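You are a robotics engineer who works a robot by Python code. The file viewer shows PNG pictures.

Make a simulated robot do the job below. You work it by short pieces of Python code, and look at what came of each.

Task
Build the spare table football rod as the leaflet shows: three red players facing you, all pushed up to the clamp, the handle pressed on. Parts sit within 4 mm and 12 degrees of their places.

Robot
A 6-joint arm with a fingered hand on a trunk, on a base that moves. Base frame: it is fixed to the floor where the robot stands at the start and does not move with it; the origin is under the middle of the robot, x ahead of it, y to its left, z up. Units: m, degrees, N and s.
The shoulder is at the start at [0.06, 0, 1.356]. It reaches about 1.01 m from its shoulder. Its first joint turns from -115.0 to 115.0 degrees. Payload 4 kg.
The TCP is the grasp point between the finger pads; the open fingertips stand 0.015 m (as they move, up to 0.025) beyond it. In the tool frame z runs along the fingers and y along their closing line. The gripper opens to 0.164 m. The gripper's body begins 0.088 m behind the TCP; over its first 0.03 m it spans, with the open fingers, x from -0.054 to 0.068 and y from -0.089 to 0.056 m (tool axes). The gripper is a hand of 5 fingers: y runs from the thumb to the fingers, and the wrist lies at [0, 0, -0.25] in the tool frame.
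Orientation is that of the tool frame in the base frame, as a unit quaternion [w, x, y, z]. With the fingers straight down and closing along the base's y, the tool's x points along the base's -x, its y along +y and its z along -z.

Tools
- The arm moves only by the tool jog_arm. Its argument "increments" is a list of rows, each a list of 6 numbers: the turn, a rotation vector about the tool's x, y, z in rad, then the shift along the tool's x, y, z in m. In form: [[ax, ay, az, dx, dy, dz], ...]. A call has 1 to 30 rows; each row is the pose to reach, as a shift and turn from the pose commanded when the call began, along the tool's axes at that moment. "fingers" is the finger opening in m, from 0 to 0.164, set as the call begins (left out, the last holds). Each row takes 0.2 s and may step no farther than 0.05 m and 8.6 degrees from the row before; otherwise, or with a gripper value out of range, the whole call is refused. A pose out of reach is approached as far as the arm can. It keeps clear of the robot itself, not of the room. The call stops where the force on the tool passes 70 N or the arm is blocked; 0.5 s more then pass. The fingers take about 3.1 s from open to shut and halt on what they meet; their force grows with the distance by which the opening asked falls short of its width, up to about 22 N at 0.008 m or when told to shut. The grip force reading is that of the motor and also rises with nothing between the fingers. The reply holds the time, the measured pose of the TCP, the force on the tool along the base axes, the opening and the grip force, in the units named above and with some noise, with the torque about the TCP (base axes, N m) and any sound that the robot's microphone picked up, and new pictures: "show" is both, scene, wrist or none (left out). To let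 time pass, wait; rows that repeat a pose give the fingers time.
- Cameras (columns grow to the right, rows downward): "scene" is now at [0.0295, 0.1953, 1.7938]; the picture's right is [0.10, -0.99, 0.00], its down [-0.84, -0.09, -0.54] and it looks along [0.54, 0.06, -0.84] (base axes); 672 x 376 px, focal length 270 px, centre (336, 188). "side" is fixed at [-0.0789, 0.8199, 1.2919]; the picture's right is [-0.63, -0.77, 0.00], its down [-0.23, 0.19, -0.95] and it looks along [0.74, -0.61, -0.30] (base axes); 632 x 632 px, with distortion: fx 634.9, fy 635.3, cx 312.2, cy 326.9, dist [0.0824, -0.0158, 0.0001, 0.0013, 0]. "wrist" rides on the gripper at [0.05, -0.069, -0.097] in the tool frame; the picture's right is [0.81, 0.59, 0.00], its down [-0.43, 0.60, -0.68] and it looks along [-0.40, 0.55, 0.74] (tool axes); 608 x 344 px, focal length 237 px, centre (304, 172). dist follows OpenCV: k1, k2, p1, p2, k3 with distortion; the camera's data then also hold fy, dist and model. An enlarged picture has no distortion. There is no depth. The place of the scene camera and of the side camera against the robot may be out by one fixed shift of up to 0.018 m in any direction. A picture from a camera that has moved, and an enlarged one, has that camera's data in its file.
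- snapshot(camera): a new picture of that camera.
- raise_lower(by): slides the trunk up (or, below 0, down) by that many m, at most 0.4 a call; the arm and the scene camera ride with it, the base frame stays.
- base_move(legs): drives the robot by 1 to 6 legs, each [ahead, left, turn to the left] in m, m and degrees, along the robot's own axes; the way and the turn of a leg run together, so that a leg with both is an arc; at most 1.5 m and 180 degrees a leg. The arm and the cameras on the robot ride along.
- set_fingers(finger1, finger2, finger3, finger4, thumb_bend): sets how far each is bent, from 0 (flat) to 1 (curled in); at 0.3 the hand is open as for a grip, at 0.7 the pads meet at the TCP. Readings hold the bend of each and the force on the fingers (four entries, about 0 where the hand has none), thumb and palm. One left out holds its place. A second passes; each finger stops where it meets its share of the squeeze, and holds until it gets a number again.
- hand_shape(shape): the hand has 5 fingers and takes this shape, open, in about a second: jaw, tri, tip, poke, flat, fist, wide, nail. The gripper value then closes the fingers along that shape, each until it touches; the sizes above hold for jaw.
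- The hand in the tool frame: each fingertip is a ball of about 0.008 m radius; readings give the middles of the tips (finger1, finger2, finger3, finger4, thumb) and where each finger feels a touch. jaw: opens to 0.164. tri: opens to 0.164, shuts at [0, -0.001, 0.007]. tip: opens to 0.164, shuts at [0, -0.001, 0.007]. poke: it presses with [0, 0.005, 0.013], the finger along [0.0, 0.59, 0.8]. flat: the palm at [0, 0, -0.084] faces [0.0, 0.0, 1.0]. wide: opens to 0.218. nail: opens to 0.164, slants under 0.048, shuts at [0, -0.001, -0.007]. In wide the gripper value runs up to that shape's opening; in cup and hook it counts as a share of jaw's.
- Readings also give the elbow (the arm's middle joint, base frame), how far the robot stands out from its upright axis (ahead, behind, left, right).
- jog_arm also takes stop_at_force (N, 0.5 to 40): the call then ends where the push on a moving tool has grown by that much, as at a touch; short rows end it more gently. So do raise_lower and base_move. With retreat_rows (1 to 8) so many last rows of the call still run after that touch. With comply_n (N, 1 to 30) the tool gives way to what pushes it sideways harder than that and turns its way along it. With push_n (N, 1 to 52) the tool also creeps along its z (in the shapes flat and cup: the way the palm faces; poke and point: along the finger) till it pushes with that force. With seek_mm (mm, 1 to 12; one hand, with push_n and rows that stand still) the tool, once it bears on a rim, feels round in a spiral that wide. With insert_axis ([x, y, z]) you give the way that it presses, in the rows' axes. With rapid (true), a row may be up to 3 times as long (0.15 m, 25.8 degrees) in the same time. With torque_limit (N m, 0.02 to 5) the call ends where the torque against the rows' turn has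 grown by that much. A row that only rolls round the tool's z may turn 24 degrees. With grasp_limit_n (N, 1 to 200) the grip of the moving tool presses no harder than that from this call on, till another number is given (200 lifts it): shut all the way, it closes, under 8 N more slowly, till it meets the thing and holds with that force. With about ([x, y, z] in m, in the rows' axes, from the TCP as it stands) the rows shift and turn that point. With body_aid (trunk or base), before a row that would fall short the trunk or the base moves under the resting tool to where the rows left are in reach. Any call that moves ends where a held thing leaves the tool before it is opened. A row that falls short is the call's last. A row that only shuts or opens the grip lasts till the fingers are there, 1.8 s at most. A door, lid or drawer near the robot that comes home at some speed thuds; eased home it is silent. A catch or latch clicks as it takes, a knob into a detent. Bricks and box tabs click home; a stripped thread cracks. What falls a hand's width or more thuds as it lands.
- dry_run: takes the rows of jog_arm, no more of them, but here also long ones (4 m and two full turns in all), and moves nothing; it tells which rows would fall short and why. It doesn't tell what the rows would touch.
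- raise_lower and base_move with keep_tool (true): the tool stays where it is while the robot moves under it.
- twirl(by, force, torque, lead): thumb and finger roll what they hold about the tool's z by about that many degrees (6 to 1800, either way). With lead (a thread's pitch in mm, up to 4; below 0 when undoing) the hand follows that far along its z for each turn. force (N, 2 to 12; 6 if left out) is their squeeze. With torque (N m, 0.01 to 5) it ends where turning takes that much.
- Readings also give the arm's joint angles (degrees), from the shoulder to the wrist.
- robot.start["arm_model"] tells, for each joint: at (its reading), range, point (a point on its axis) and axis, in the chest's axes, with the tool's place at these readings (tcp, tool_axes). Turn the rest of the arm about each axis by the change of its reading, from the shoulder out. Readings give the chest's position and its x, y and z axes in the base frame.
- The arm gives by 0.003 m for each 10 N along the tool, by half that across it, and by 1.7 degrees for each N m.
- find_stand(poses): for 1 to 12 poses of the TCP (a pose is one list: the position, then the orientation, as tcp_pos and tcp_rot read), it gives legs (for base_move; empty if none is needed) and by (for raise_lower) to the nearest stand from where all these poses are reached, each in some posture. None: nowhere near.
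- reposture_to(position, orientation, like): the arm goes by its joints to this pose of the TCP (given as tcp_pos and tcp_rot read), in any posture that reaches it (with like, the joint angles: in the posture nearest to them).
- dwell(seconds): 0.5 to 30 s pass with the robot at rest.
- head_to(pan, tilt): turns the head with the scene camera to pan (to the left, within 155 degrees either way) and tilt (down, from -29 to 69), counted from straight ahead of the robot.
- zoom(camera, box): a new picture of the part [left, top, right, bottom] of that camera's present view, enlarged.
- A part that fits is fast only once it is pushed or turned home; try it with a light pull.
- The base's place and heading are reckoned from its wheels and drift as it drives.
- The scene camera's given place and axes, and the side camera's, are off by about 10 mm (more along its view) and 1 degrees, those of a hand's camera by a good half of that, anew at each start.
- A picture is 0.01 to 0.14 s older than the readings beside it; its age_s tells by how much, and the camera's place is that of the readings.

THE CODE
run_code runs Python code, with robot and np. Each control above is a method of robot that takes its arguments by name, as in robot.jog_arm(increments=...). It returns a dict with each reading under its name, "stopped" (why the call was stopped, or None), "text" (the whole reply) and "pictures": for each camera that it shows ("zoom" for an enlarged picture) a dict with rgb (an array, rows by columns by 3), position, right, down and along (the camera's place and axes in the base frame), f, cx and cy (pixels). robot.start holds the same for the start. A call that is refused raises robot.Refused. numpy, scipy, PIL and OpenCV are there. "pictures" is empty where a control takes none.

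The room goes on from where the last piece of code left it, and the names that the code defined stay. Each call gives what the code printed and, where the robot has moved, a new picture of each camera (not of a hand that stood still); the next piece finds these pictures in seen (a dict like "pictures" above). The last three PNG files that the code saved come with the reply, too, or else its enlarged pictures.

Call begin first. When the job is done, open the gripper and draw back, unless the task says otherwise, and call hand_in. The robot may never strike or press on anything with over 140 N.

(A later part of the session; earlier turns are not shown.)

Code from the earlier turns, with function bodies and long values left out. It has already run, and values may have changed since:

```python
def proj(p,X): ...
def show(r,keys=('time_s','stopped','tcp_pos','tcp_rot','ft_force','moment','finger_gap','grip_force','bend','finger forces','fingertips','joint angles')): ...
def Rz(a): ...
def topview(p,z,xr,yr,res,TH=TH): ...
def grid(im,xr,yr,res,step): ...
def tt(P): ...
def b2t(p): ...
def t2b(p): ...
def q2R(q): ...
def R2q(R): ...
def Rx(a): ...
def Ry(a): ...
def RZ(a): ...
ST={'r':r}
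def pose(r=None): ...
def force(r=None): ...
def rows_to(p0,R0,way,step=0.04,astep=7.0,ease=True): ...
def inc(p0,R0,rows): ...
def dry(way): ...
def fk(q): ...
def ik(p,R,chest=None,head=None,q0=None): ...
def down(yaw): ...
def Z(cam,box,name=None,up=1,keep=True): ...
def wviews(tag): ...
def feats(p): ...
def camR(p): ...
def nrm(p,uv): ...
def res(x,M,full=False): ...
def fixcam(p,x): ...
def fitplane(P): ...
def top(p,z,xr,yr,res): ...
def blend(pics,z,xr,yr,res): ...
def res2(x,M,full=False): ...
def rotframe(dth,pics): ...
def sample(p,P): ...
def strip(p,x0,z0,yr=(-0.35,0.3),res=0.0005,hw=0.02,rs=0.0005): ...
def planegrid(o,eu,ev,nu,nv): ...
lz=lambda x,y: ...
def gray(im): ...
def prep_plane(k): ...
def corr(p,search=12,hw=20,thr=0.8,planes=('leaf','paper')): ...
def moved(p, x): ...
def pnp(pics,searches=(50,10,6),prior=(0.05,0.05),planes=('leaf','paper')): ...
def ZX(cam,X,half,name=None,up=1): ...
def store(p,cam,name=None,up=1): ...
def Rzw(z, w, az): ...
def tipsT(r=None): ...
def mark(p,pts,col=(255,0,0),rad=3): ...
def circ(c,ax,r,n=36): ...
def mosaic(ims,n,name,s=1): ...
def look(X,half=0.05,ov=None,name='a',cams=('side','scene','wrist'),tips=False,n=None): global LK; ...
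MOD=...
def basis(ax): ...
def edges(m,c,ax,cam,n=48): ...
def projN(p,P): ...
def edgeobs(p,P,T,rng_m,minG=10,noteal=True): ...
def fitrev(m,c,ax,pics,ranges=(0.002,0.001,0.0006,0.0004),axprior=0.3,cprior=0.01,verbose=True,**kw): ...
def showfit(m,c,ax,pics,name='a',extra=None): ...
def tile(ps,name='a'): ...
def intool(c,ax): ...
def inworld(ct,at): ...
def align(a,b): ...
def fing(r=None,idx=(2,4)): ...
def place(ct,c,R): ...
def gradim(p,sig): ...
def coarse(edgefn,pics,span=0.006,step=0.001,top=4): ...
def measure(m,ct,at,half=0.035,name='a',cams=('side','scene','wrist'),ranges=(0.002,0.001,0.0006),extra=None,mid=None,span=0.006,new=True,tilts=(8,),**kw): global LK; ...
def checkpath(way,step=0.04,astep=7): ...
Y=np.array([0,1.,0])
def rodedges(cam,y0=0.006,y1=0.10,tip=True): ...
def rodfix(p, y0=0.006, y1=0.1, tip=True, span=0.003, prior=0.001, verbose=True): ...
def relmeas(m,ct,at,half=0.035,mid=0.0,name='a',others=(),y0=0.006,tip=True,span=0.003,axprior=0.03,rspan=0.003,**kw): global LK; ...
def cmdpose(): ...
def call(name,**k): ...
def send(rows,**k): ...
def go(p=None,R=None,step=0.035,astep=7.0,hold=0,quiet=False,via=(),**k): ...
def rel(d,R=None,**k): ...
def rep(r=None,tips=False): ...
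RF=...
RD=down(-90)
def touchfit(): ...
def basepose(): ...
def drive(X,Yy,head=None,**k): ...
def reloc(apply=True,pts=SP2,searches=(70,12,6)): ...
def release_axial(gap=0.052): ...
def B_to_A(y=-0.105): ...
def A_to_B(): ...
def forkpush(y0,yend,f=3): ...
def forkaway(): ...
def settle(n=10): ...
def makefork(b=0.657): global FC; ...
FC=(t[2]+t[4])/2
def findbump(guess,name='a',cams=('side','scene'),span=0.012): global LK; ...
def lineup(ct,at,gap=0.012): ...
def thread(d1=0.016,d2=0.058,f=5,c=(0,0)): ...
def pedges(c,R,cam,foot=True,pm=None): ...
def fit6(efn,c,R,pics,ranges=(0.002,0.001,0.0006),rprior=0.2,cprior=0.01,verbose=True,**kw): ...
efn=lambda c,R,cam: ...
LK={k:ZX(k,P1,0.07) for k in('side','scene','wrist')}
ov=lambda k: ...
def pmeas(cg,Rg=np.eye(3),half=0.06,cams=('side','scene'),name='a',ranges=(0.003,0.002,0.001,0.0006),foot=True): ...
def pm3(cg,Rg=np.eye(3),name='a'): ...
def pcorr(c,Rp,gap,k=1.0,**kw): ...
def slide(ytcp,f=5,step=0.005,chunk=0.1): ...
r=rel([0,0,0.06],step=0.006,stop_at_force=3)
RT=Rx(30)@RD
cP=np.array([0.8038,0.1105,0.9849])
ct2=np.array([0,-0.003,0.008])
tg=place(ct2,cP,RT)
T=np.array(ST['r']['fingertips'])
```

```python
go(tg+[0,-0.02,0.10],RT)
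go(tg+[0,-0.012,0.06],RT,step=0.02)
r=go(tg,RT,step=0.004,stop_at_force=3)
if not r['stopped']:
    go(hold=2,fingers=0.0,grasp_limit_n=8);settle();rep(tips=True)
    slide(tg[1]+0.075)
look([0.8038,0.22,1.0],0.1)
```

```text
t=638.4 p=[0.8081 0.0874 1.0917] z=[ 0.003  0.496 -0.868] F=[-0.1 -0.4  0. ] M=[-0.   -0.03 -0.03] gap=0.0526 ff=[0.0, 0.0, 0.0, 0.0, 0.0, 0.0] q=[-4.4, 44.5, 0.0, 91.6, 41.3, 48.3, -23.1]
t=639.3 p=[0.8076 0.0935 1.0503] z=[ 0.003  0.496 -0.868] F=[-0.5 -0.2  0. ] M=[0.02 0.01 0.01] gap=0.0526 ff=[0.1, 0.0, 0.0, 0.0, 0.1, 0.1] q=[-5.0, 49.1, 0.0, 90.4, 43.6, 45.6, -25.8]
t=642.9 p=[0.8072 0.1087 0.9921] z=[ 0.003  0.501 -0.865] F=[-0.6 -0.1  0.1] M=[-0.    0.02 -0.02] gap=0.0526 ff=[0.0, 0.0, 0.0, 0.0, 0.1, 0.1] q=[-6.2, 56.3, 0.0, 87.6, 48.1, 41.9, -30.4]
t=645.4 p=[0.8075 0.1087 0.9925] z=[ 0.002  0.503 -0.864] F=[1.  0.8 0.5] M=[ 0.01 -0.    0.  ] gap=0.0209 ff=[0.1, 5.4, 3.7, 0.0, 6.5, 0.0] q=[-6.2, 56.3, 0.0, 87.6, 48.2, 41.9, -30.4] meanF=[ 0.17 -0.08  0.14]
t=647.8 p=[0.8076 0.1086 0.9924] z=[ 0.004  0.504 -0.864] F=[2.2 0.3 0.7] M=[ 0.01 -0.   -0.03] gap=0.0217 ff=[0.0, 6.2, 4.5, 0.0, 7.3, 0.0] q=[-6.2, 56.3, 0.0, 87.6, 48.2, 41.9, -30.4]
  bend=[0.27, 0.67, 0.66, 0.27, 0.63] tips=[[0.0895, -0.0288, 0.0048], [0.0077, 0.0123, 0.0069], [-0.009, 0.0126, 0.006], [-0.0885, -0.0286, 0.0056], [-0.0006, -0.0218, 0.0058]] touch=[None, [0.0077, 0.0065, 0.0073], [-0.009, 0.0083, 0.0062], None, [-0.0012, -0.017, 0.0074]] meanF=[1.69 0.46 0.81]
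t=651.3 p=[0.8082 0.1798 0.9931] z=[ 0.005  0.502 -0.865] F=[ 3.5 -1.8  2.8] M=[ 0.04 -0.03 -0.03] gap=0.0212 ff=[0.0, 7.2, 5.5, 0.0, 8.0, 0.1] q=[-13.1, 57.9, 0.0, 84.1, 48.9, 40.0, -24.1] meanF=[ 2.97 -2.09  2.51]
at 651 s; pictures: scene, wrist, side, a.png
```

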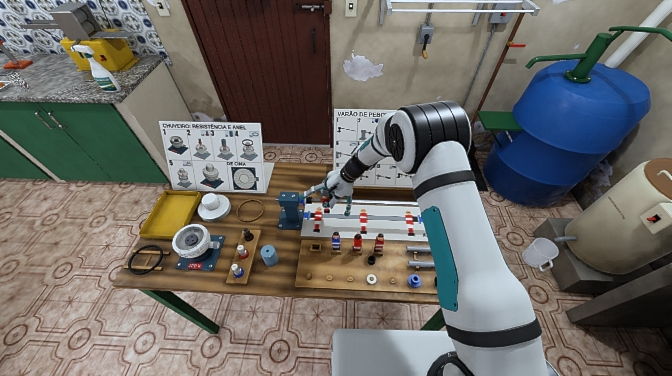

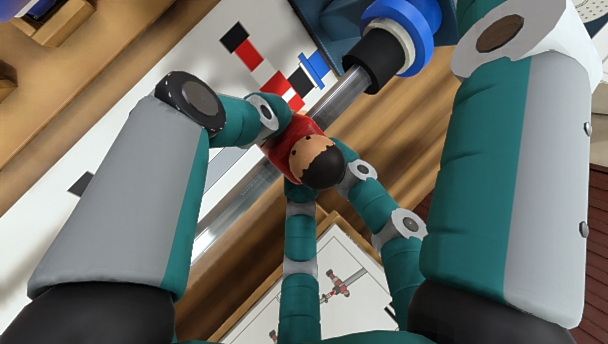

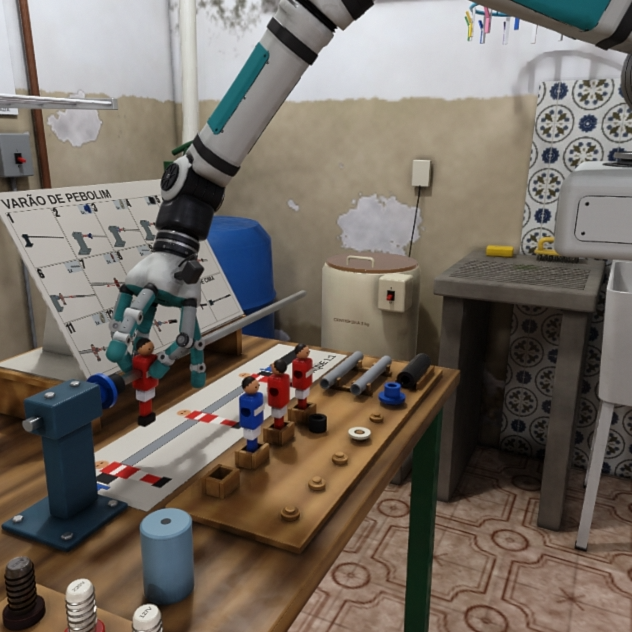

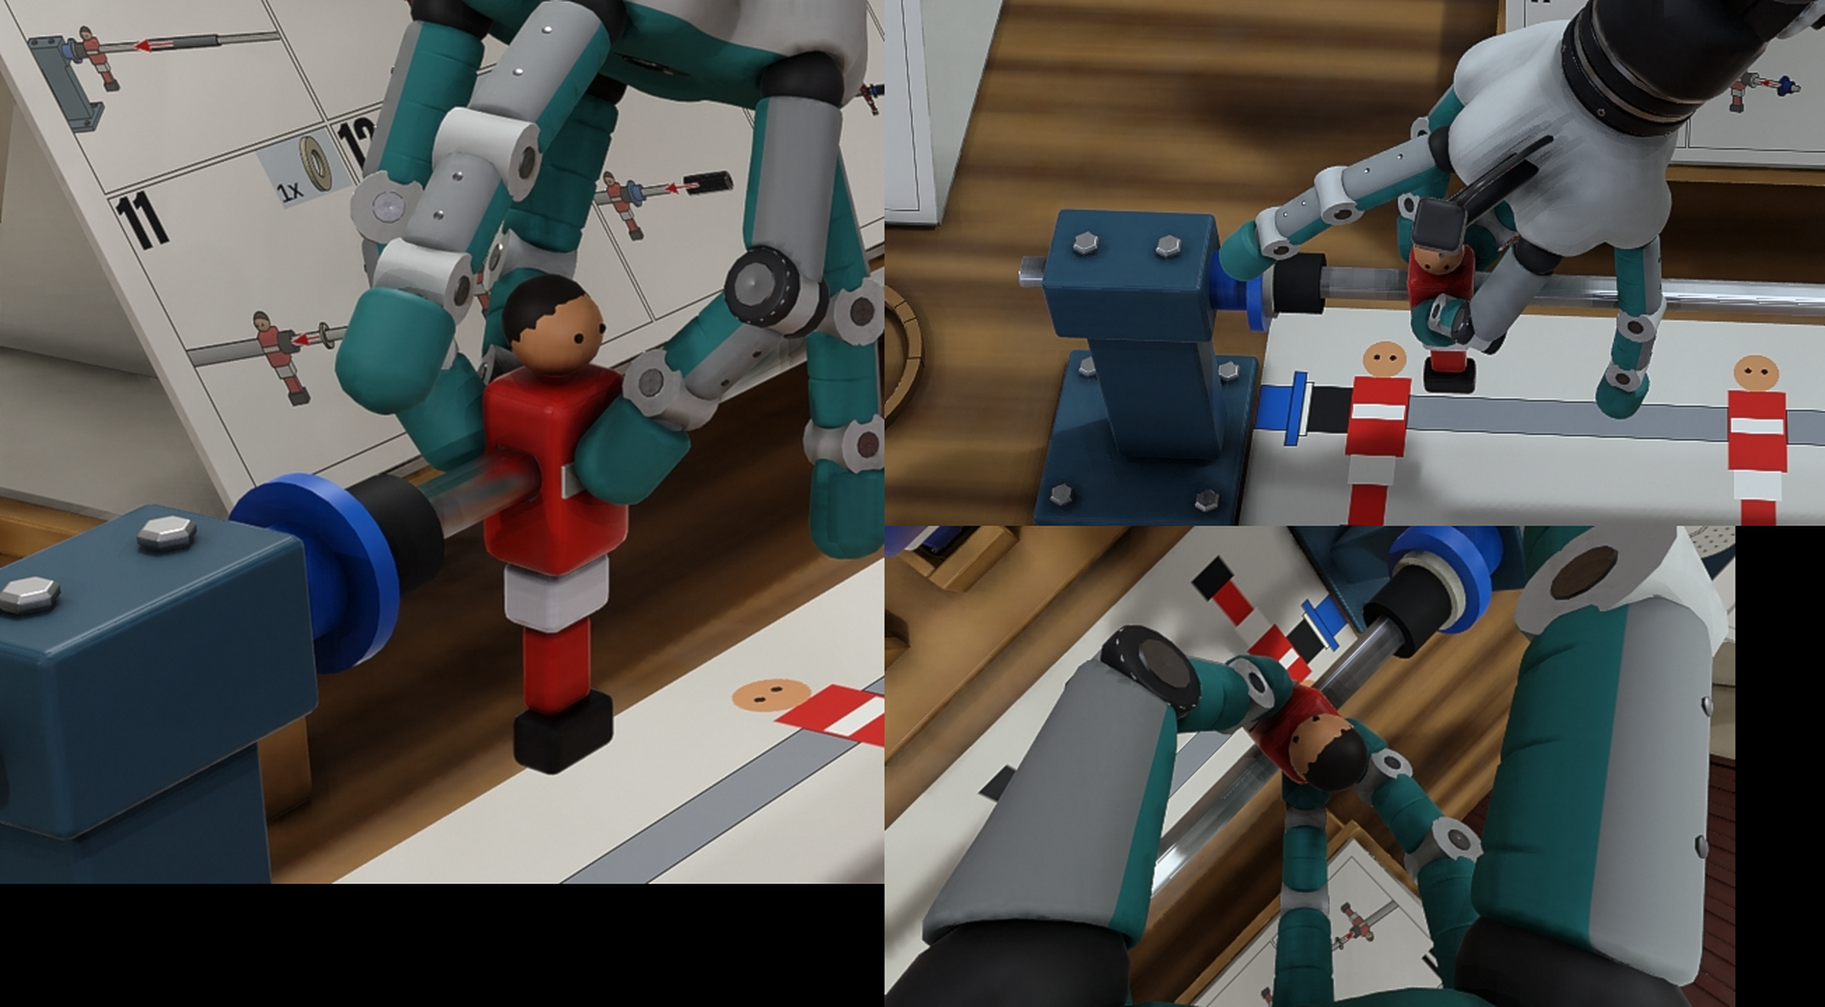

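```python
rel([0.0012,0,0.0009],hold=3)
r=rel([0,0.028,0],step=0.004,stop_at_force=4,hold=2)
if not r['stopped']: r=rel([0,0.016,0],step=0.0015,stop_at_force=3)
look([0.8038,0.23,1.0],0.06)
```

```text
t=652.2 p=[0.8091 0.1815 0.9928] z=[ 0.003  0.501 -0.865] F=[ 1.9 -0.2  0.7] M=[-0.01 -0.    0.01] gap=0.0212 ff=[0.0, 6.3, 4.6, 0.1, 8.2, 0.1] q=[-13.2, 58.0, 0.0, 83.9, 48.7, 40.1, -23.9] meanF=[ 1.78 -0.94  0.42]
t=654.2 p=[0.8085 0.2089 0.9924] z=[ 0.003  0.501 -0.865] F=[-0.1 -0.7  0.1] M=[-0.   -0.01  0.02] gap=0.0215 ff=[0.0, 5.8, 4.9, 0.1, 8.9, 0.1] q=[-15.7, 58.9, 0.0, 81.9, 48.5, 39.6, -21.0] meanF=[ 0.35 -0.29 -0.35]
t=656.4 p=[0.8088 0.2178 0.9917] z=[ 0.005  0.502 -0.865] F=[ 1.7 -1.  -1. ] M=[ 0.02 -0.03  0.03] gap=0.0215 ff=[0.0, 8.3, 5.1, 0.0, 8.5, 0.0] q=[-16.4, 59.1, 0.0, 81.3, 48.4, 39.5, -20.1]
  STOPPED: stopped in row 8: the force on the tool changed by as much as was asked; the commanded pose now lies on the row's line, as far along as the tool got
  stopped in row 8: the force on the tool changed by as much as was asked; the commanded pose now lies on the row's line, as far along as the tool got
at 656 s; pictures: scene, wrist, side, a.png
```

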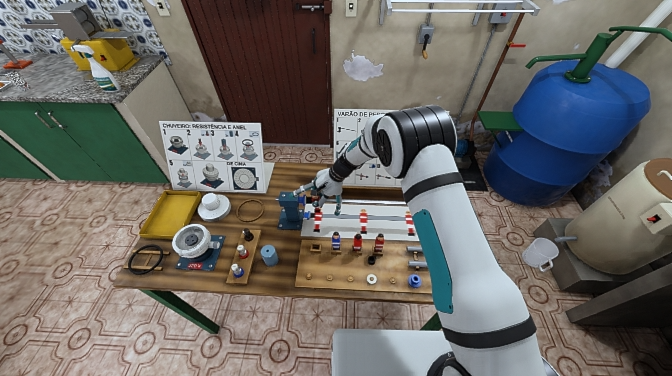

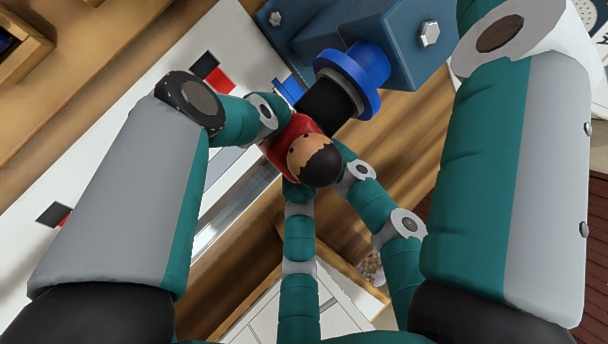

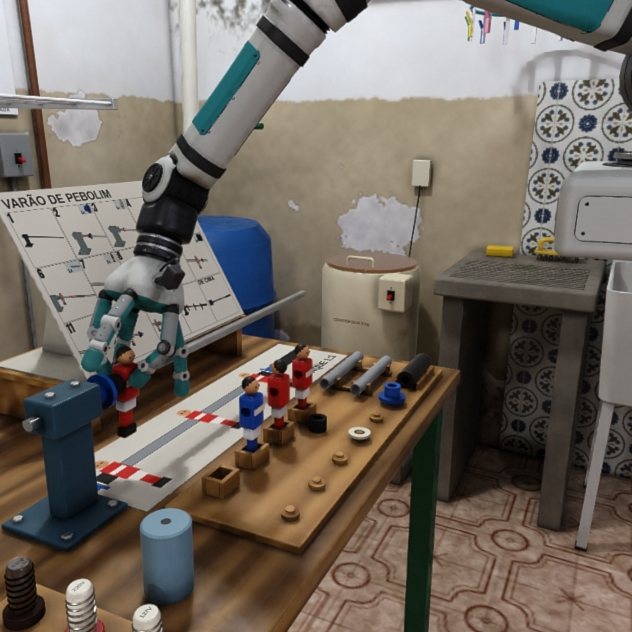

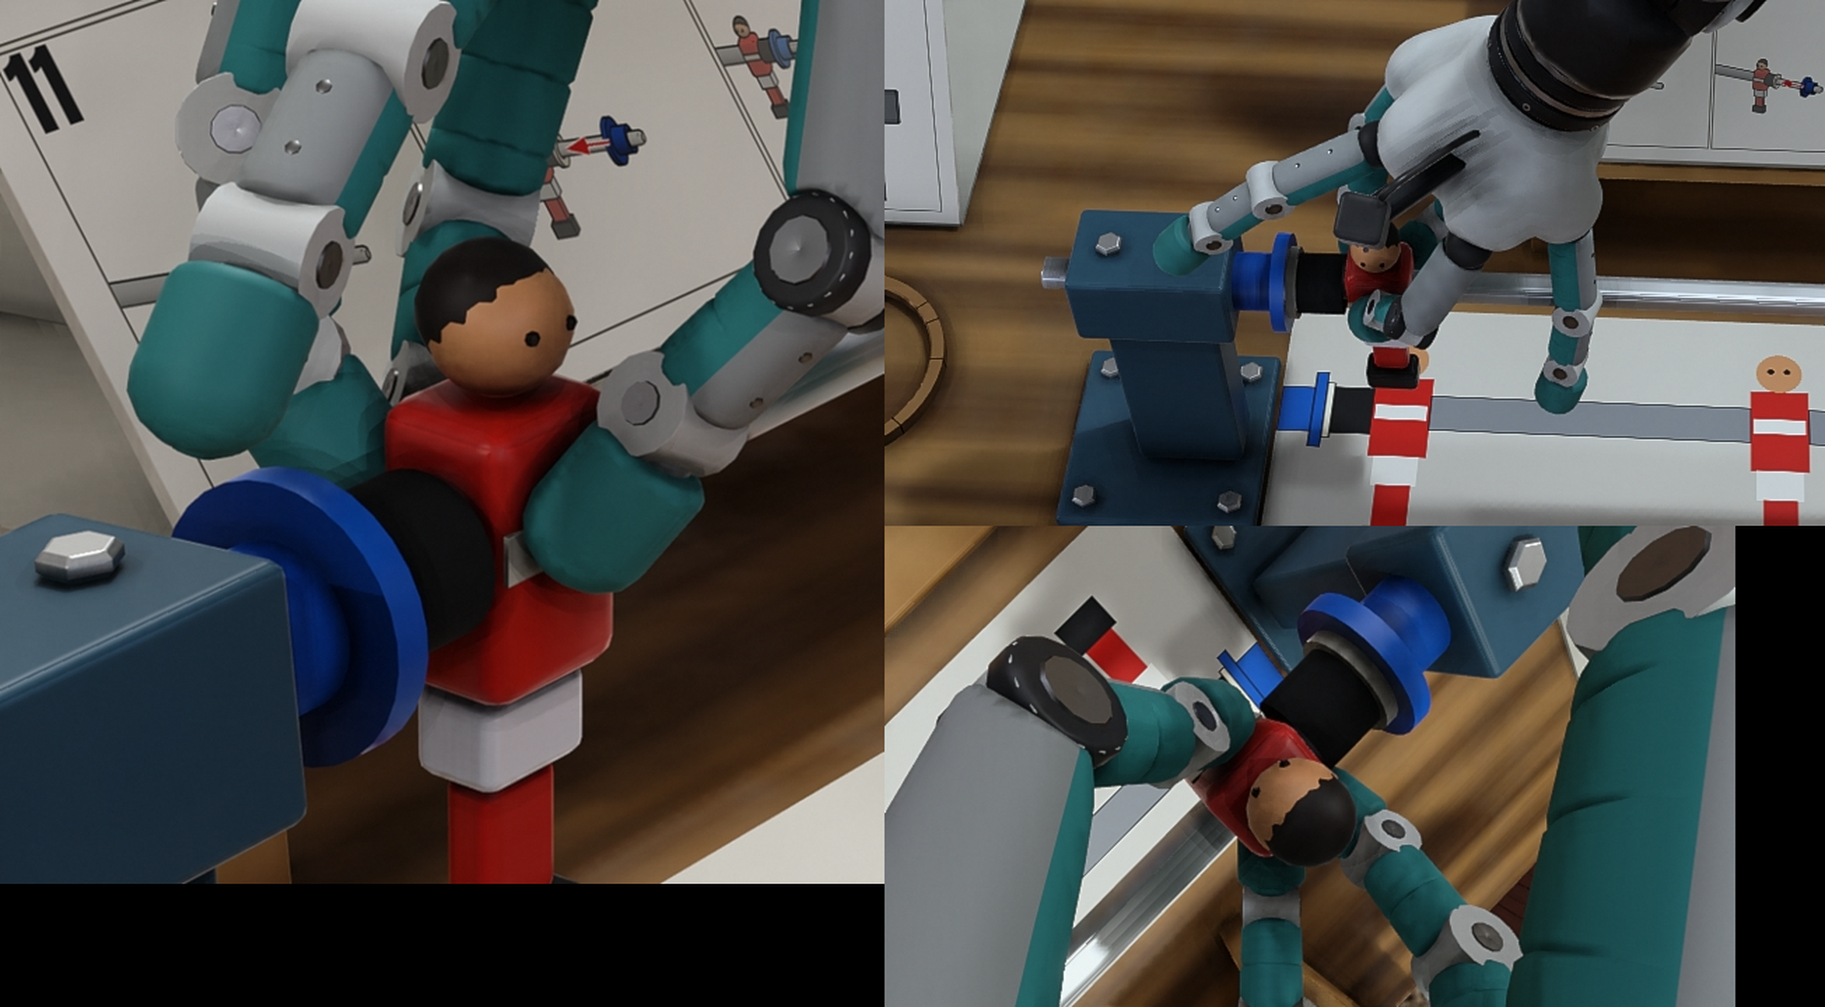

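```python
go(hold=2,fingers=0.048);settle()
r=rel([0,-0.018,0.065],step=0.005,stop_at_force=3)
if not r['stopped']:
    rel([0,-0.03,0.05],step=0.02)
    go([0.70,-0.1,1.12],RD)
look([0.8038,0.23,0.975],0.06)
c,Rp=fit6(efn,np.array([0.8038,0.2205,0.9849]),np.eye(3),[LK['side'],LK['scene']],ranges=(0.003,0.002,0.001,0.0006),rprior=0.05)
```

```text
t=659.2 p=[0.8069 0.2172 0.9934] z=[ 0.003  0.501 -0.865] F=[-0.6  0.4 -0.2] M=[-0.01  0.02 -0.01] gap=0.0478 ff=[0.0, 0.0, 0.0, 0.1, 0.0, 0.1] q=[-16.4, 59.0, 0.0, 81.6, 48.5, 39.5, -20.3] meanF=[ 0.14 -0.27 -0.12]
t=664.2 p=[0.8073 0.199  1.057 ] z=[ 0.003  0.501 -0.865] F=[-0.3  0.3  0. ] M=[ 0.    0.03 -0.01] gap=0.0478 ff=[0.0, 0.0, 0.0, 0.0, 0.0, 0.1] q=[-14.8, 50.8, 0.0, 85.8, 44.8, 42.9, -17.0]
t=665.3 p=[0.8082 0.1695 1.1077] z=[ 0.003  0.501 -0.865] F=[-0.4 -1.3 -0.1] M=[-0.01  0.02  0.02] gap=0.0478 ff=[0.0, 0.0, 0.0, 0.0, 0.0, 0.0] q=[-12.0, 44.5, 0.0, 88.7, 42.0, 46.7, -15.7]
t=667.6 p=[ 0.7007 -0.1025  1.122 ] z=[-0.002 -0.004 -1.   ] F=[-0.7 -0.2 -0.3] M=[-0.02  0.02 -0.01] gap=0.0478 ff=[0.0, 0.0, 0.0, 0.1, 0.0, 0.0] q=[2.0, 24.6, 0.0, 115.0, -0.2, 40.3, -0.4]
fit [0.8031 0.22   0.9837] rot [0.8 0.8 0.8] n [267, 250] med 0.19
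at 668 s; pictures: scene, wrist, side, a.png
```

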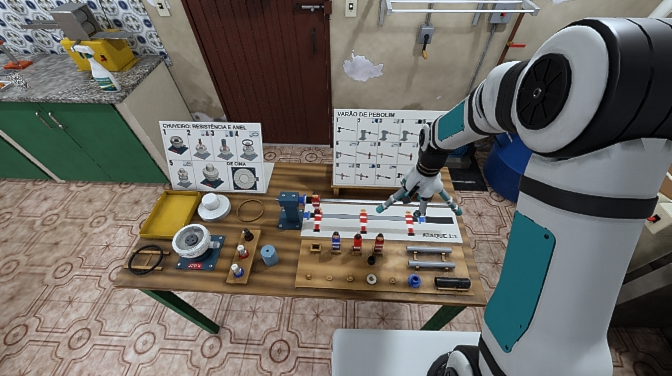

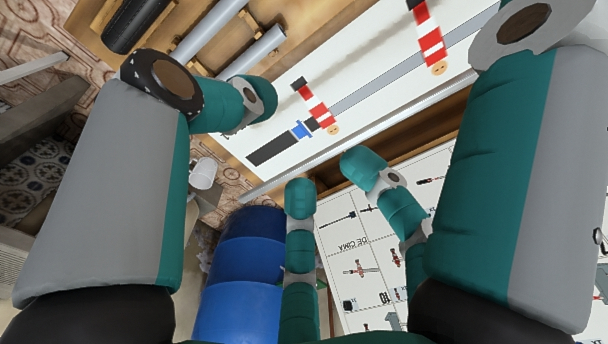

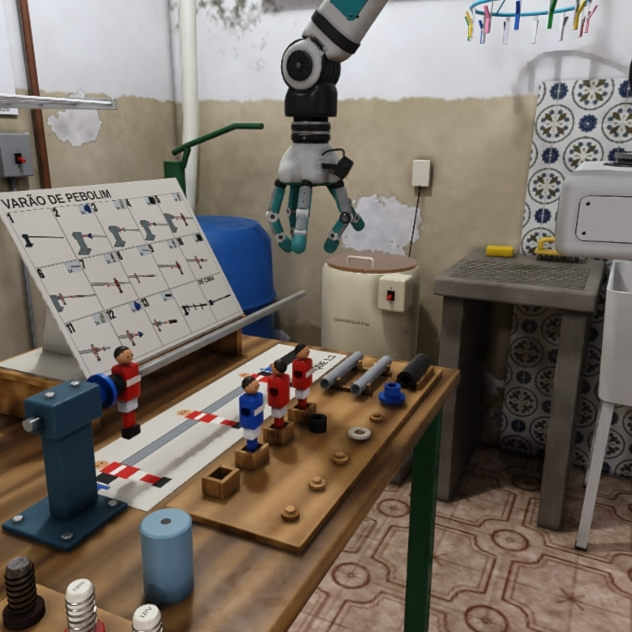

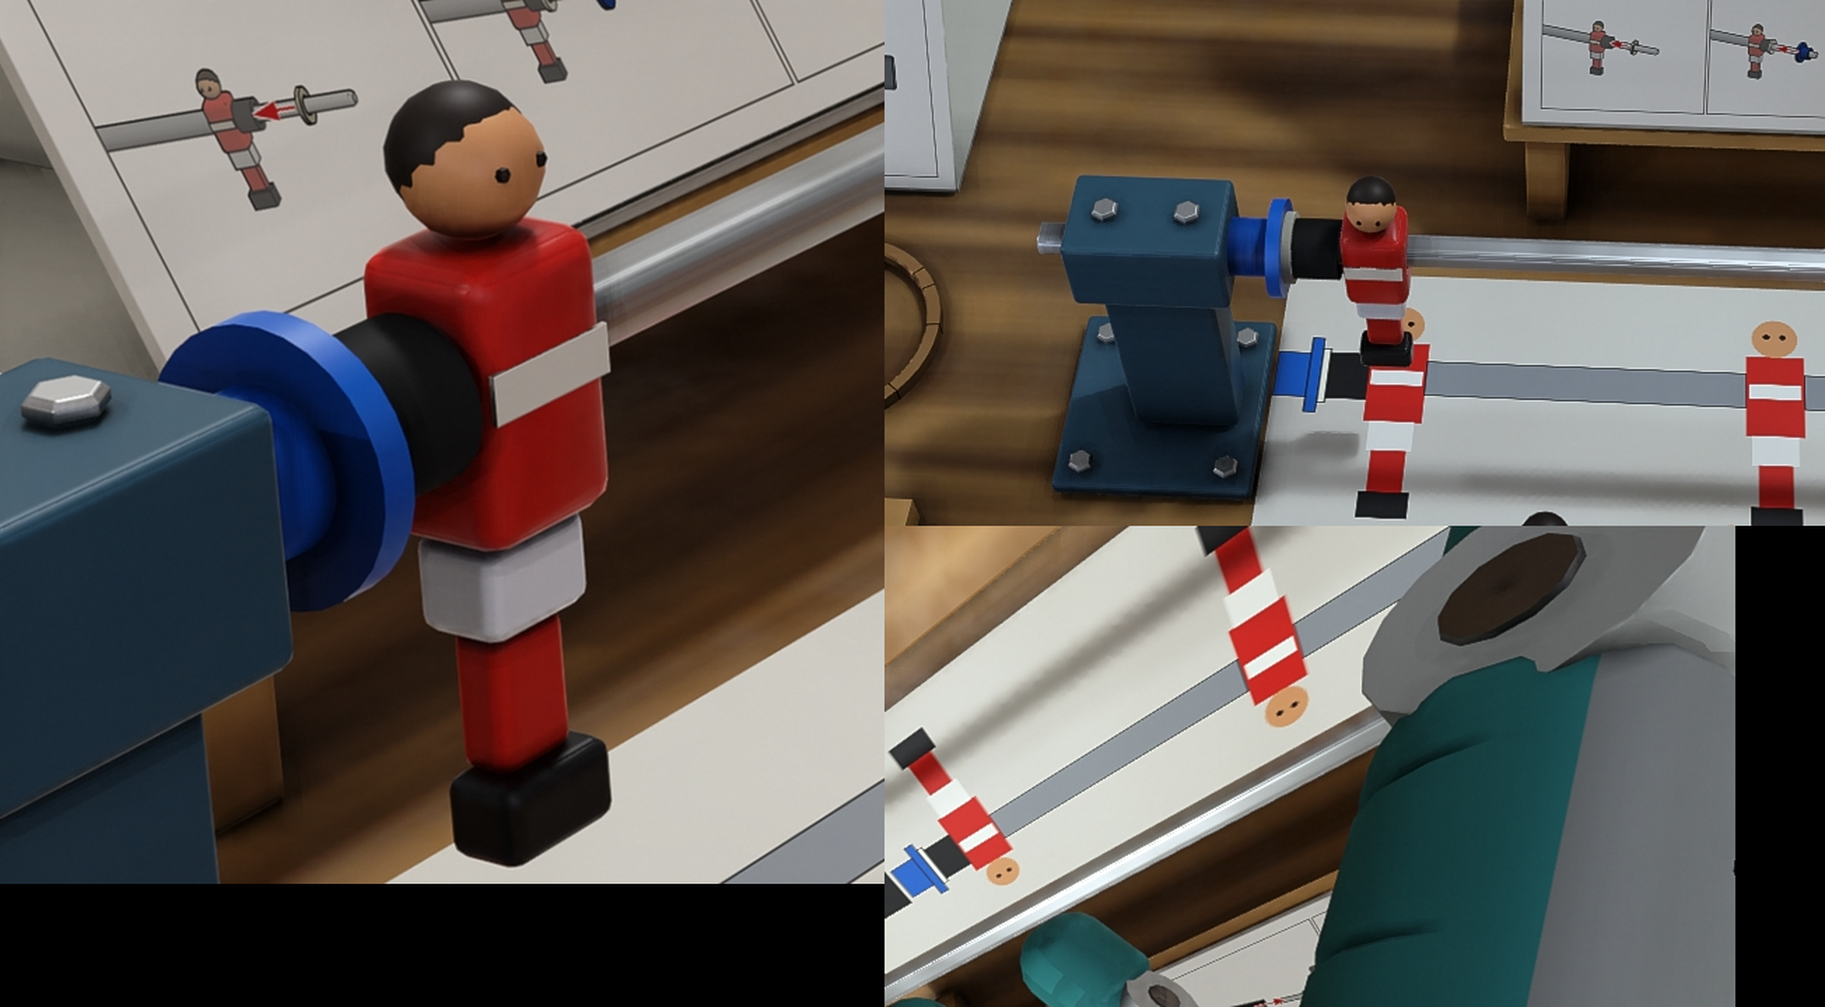

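```python
print(MOD['tube'],MOD['handle'])
go([0.70,-0.13,1.02],RD)
look([0.65,-0.2,0.88],0.1)
```

```text
{'cyl': [(-0.157, 0, 0.01)], 'mouth': []} {'cyl': [(-0.11, 0, 0.016)], 'mouth': [(0, 0.0085, 1)]}
t=669.2 p=[ 0.6988 -0.1311  1.0218] z=[-0.002 -0.004 -1.   ] F=[-0.3 -0.4  0.5] M=[-0.01  0.03 -0.02] gap=0.0478 ff=[0.0, 0.1, 0.0, 0.1, 0.0, 0.0] q=[5.5, 37.3, 0.0, 113.7, -0.2, 28.8, -3.8]
at 669 s; pictures: scene, wrist, side, a.png
```

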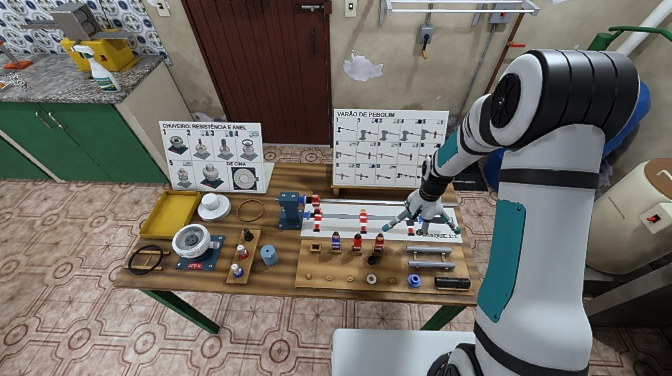

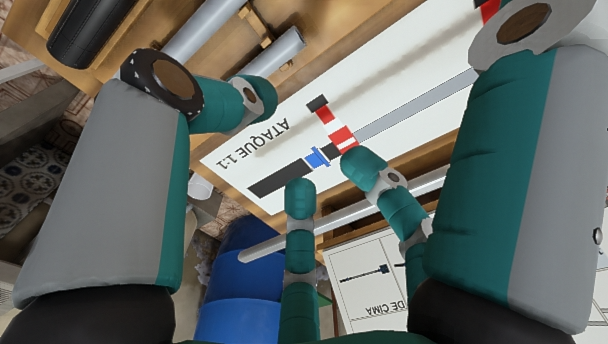

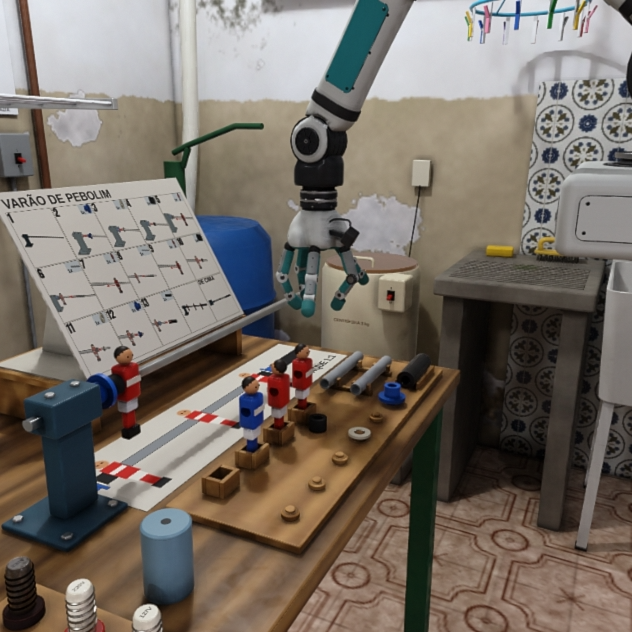

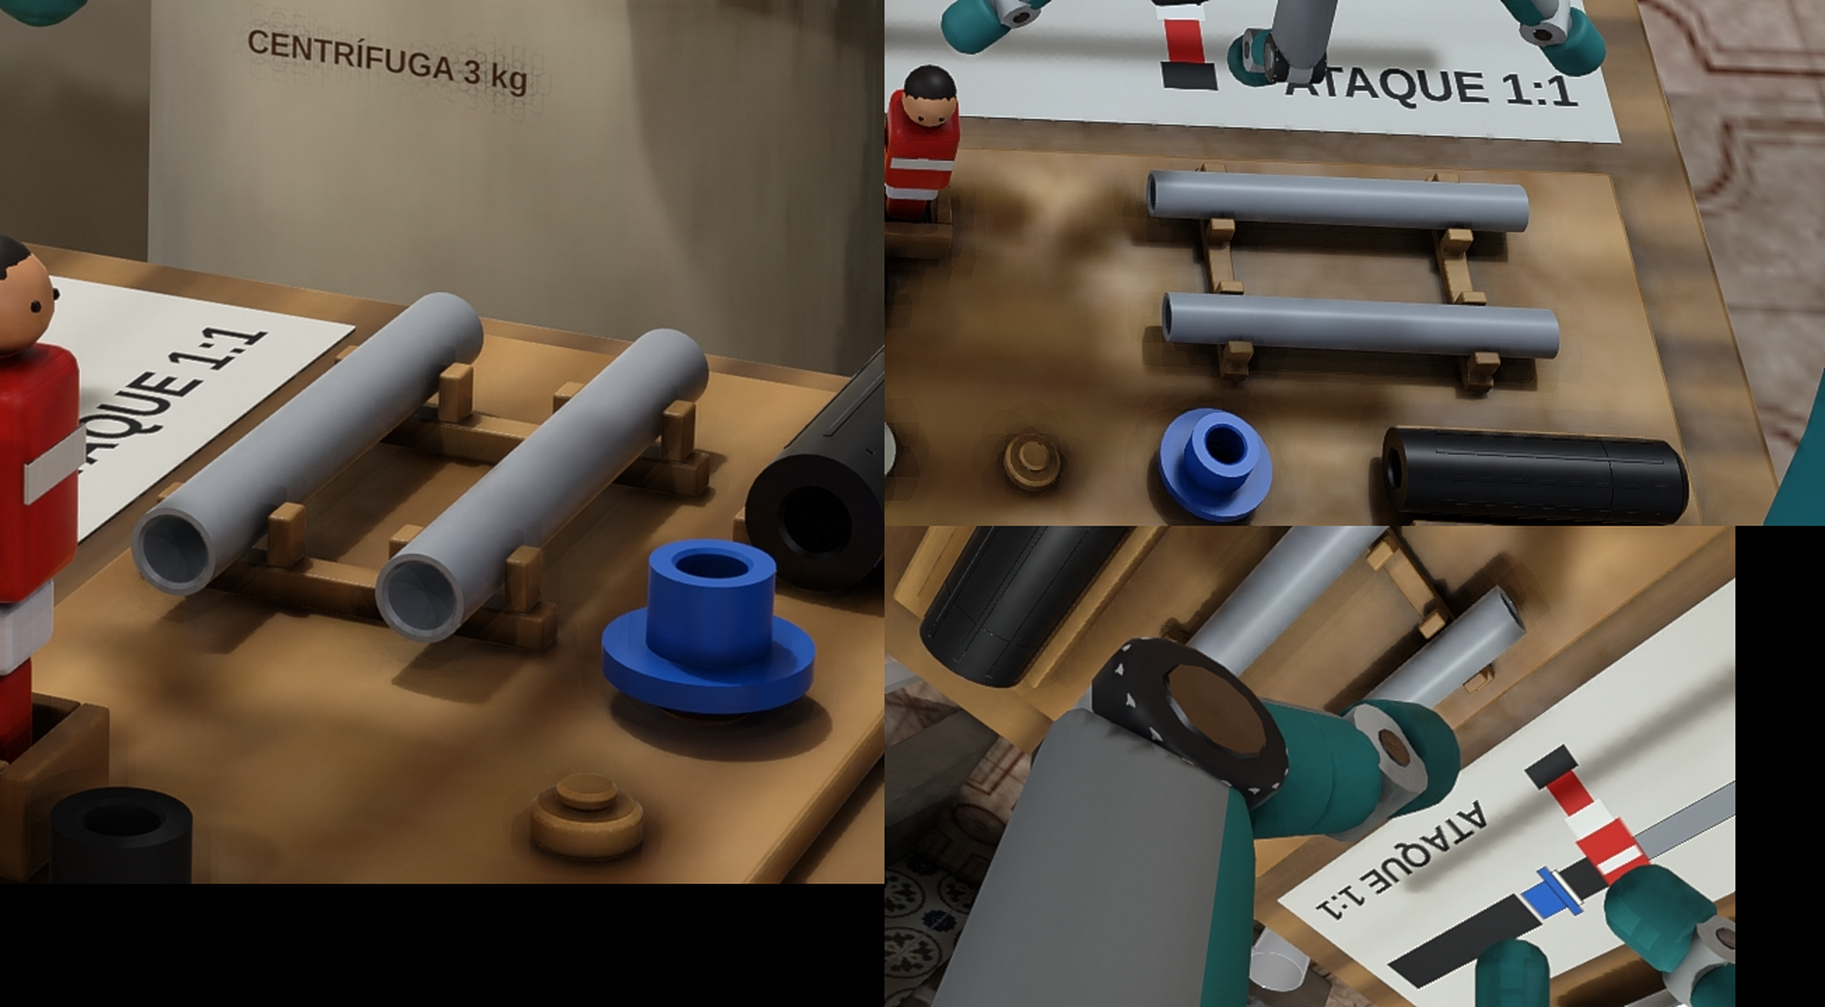

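```python
TB=[]
pics=[LK['side'],LK['scene']]
for x in(0.679,0.622):
    c0=np.array([x,-0.1185,0.880])
    d,sc=coarse(lambda cam:edges(MOD['tube'],c0,Y,cam),pics,0.005)
    c,ax=fitrev('tube',c0+d,Y,pics);TB.append((c,ax))
ps=[mark(mark(p,edges(MOD['tube'],*TB[0],p['position'])[0],rad=1),edges(MOD['tube'],*TB[1],p['position'])[0],rad=1)['rgb'] for p in pics]
mosaic(ps,2,'a',1.4)
```

```text
fit [ 0.6798 -0.1188  0.8774] [-0.0001  1.     -0.0002] n [211, 226] med 0.072
fit [ 0.623  -0.1188  0.8773] [-0.0004  1.     -0.0003] n [220, 222] med 0.068
at 669 s; pictures: a.png
```

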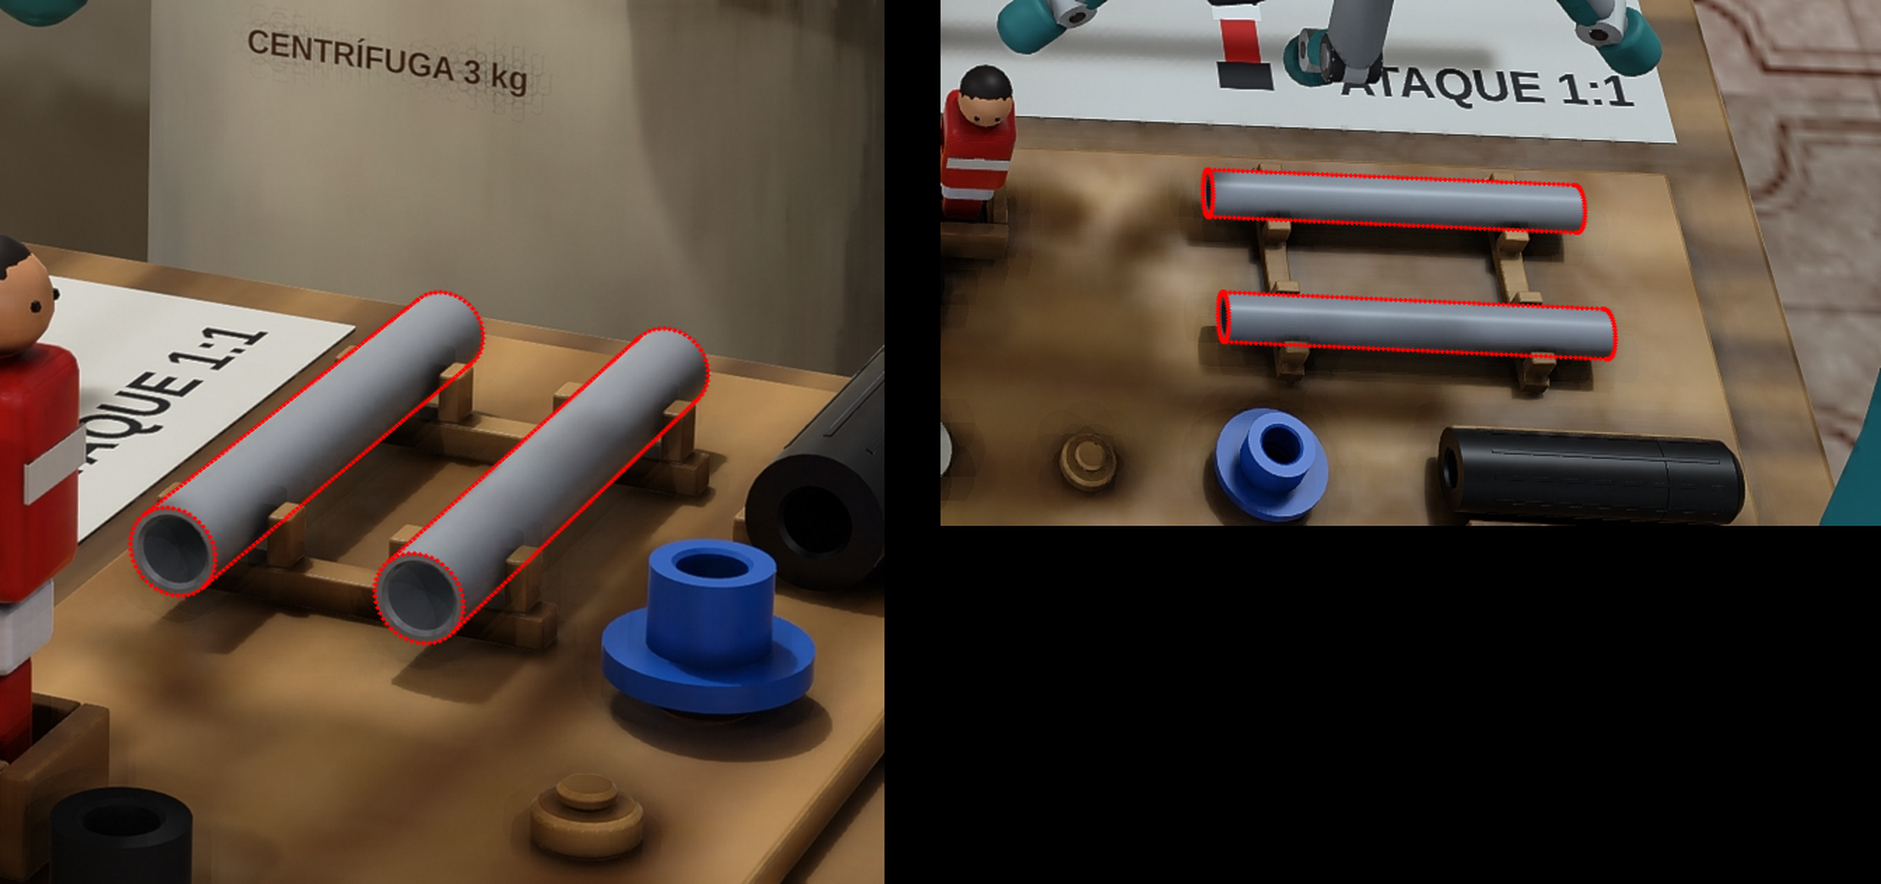

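```python
go([0.6828,-0.200,0.96],RD,fingers=0.04);settle()
go([0.6828,-0.200,0.915],RD,step=0.015)
r=go([0.6828,-0.200,0.8835],RD,step=0.004,stop_at_force=3)
rep(tips=True)
look([0.68,-0.2,0.885],0.07,tips=True)
```

```text
t=670.4 p=[ 0.6825 -0.1993  0.9612] z=[-0.003 -0.002 -1.   ] F=[-0.3 -0.1 -0.2] M=[0.02 0.   0.  ] gap=0.0413 ff=[0.0, 0.0, 0.1, 0.0, 0.0, 0.0] q=[14.1, 45.4, 0.0, 112.4, -0.1, 22.1, -12.6]
t=673.5 p=[ 0.6838 -0.2005  0.9158] z=[-0.003 -0.002 -1.   ] F=[ 0.3  0.4 -0.8] M=[-0.03  0.01 -0.06] gap=0.0413 ff=[0.1, 0.0, 0.1, 0.1, 0.0, 0.2] q=[14.1, 52.2, 0.0, 109.1, -0.2, 18.5, -12.4]
t=675.5 p=[ 0.6841 -0.1998  0.8834] z=[ 0.004 -0.002 -1.   ] F=[ 0.1  0.  -0.6] M=[-0.   -0.01  0.02] gap=0.0413 ff=[0.0, 0.0, 0.0, 0.0, 0.1, 0.0] q=[14.0, 56.8, 0.0, 107.1, 0.1, 15.6, -12.1]
t=675.5 p=[ 0.6841 -0.1998  0.8834] z=[ 0.004 -0.002 -1.   ] F=[ 0.1  0.  -0.6] M=[-0.   -0.01  0.02] gap=0.0413 ff=[0.0, 0.0, 0.0, 0.0, 0.1, 0.0] q=[14.0, 56.8, 0.0, 107.1, 0.1, 15.6, -12.1]
  bend=[0.03, 0.6, 0.6, 0.0, 0.6] tips=[[0.1109, -0.0347, -0.0083], [0.0177, 0.0233, 0.006], [-0.0169, 0.0226, 0.0066], [-0.113, -0.0361, -0.0107], [-0.0001, -0.0274, 0.0065]] touch=None
at 676 s; pictures: scene, wrist, side, a.png
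```

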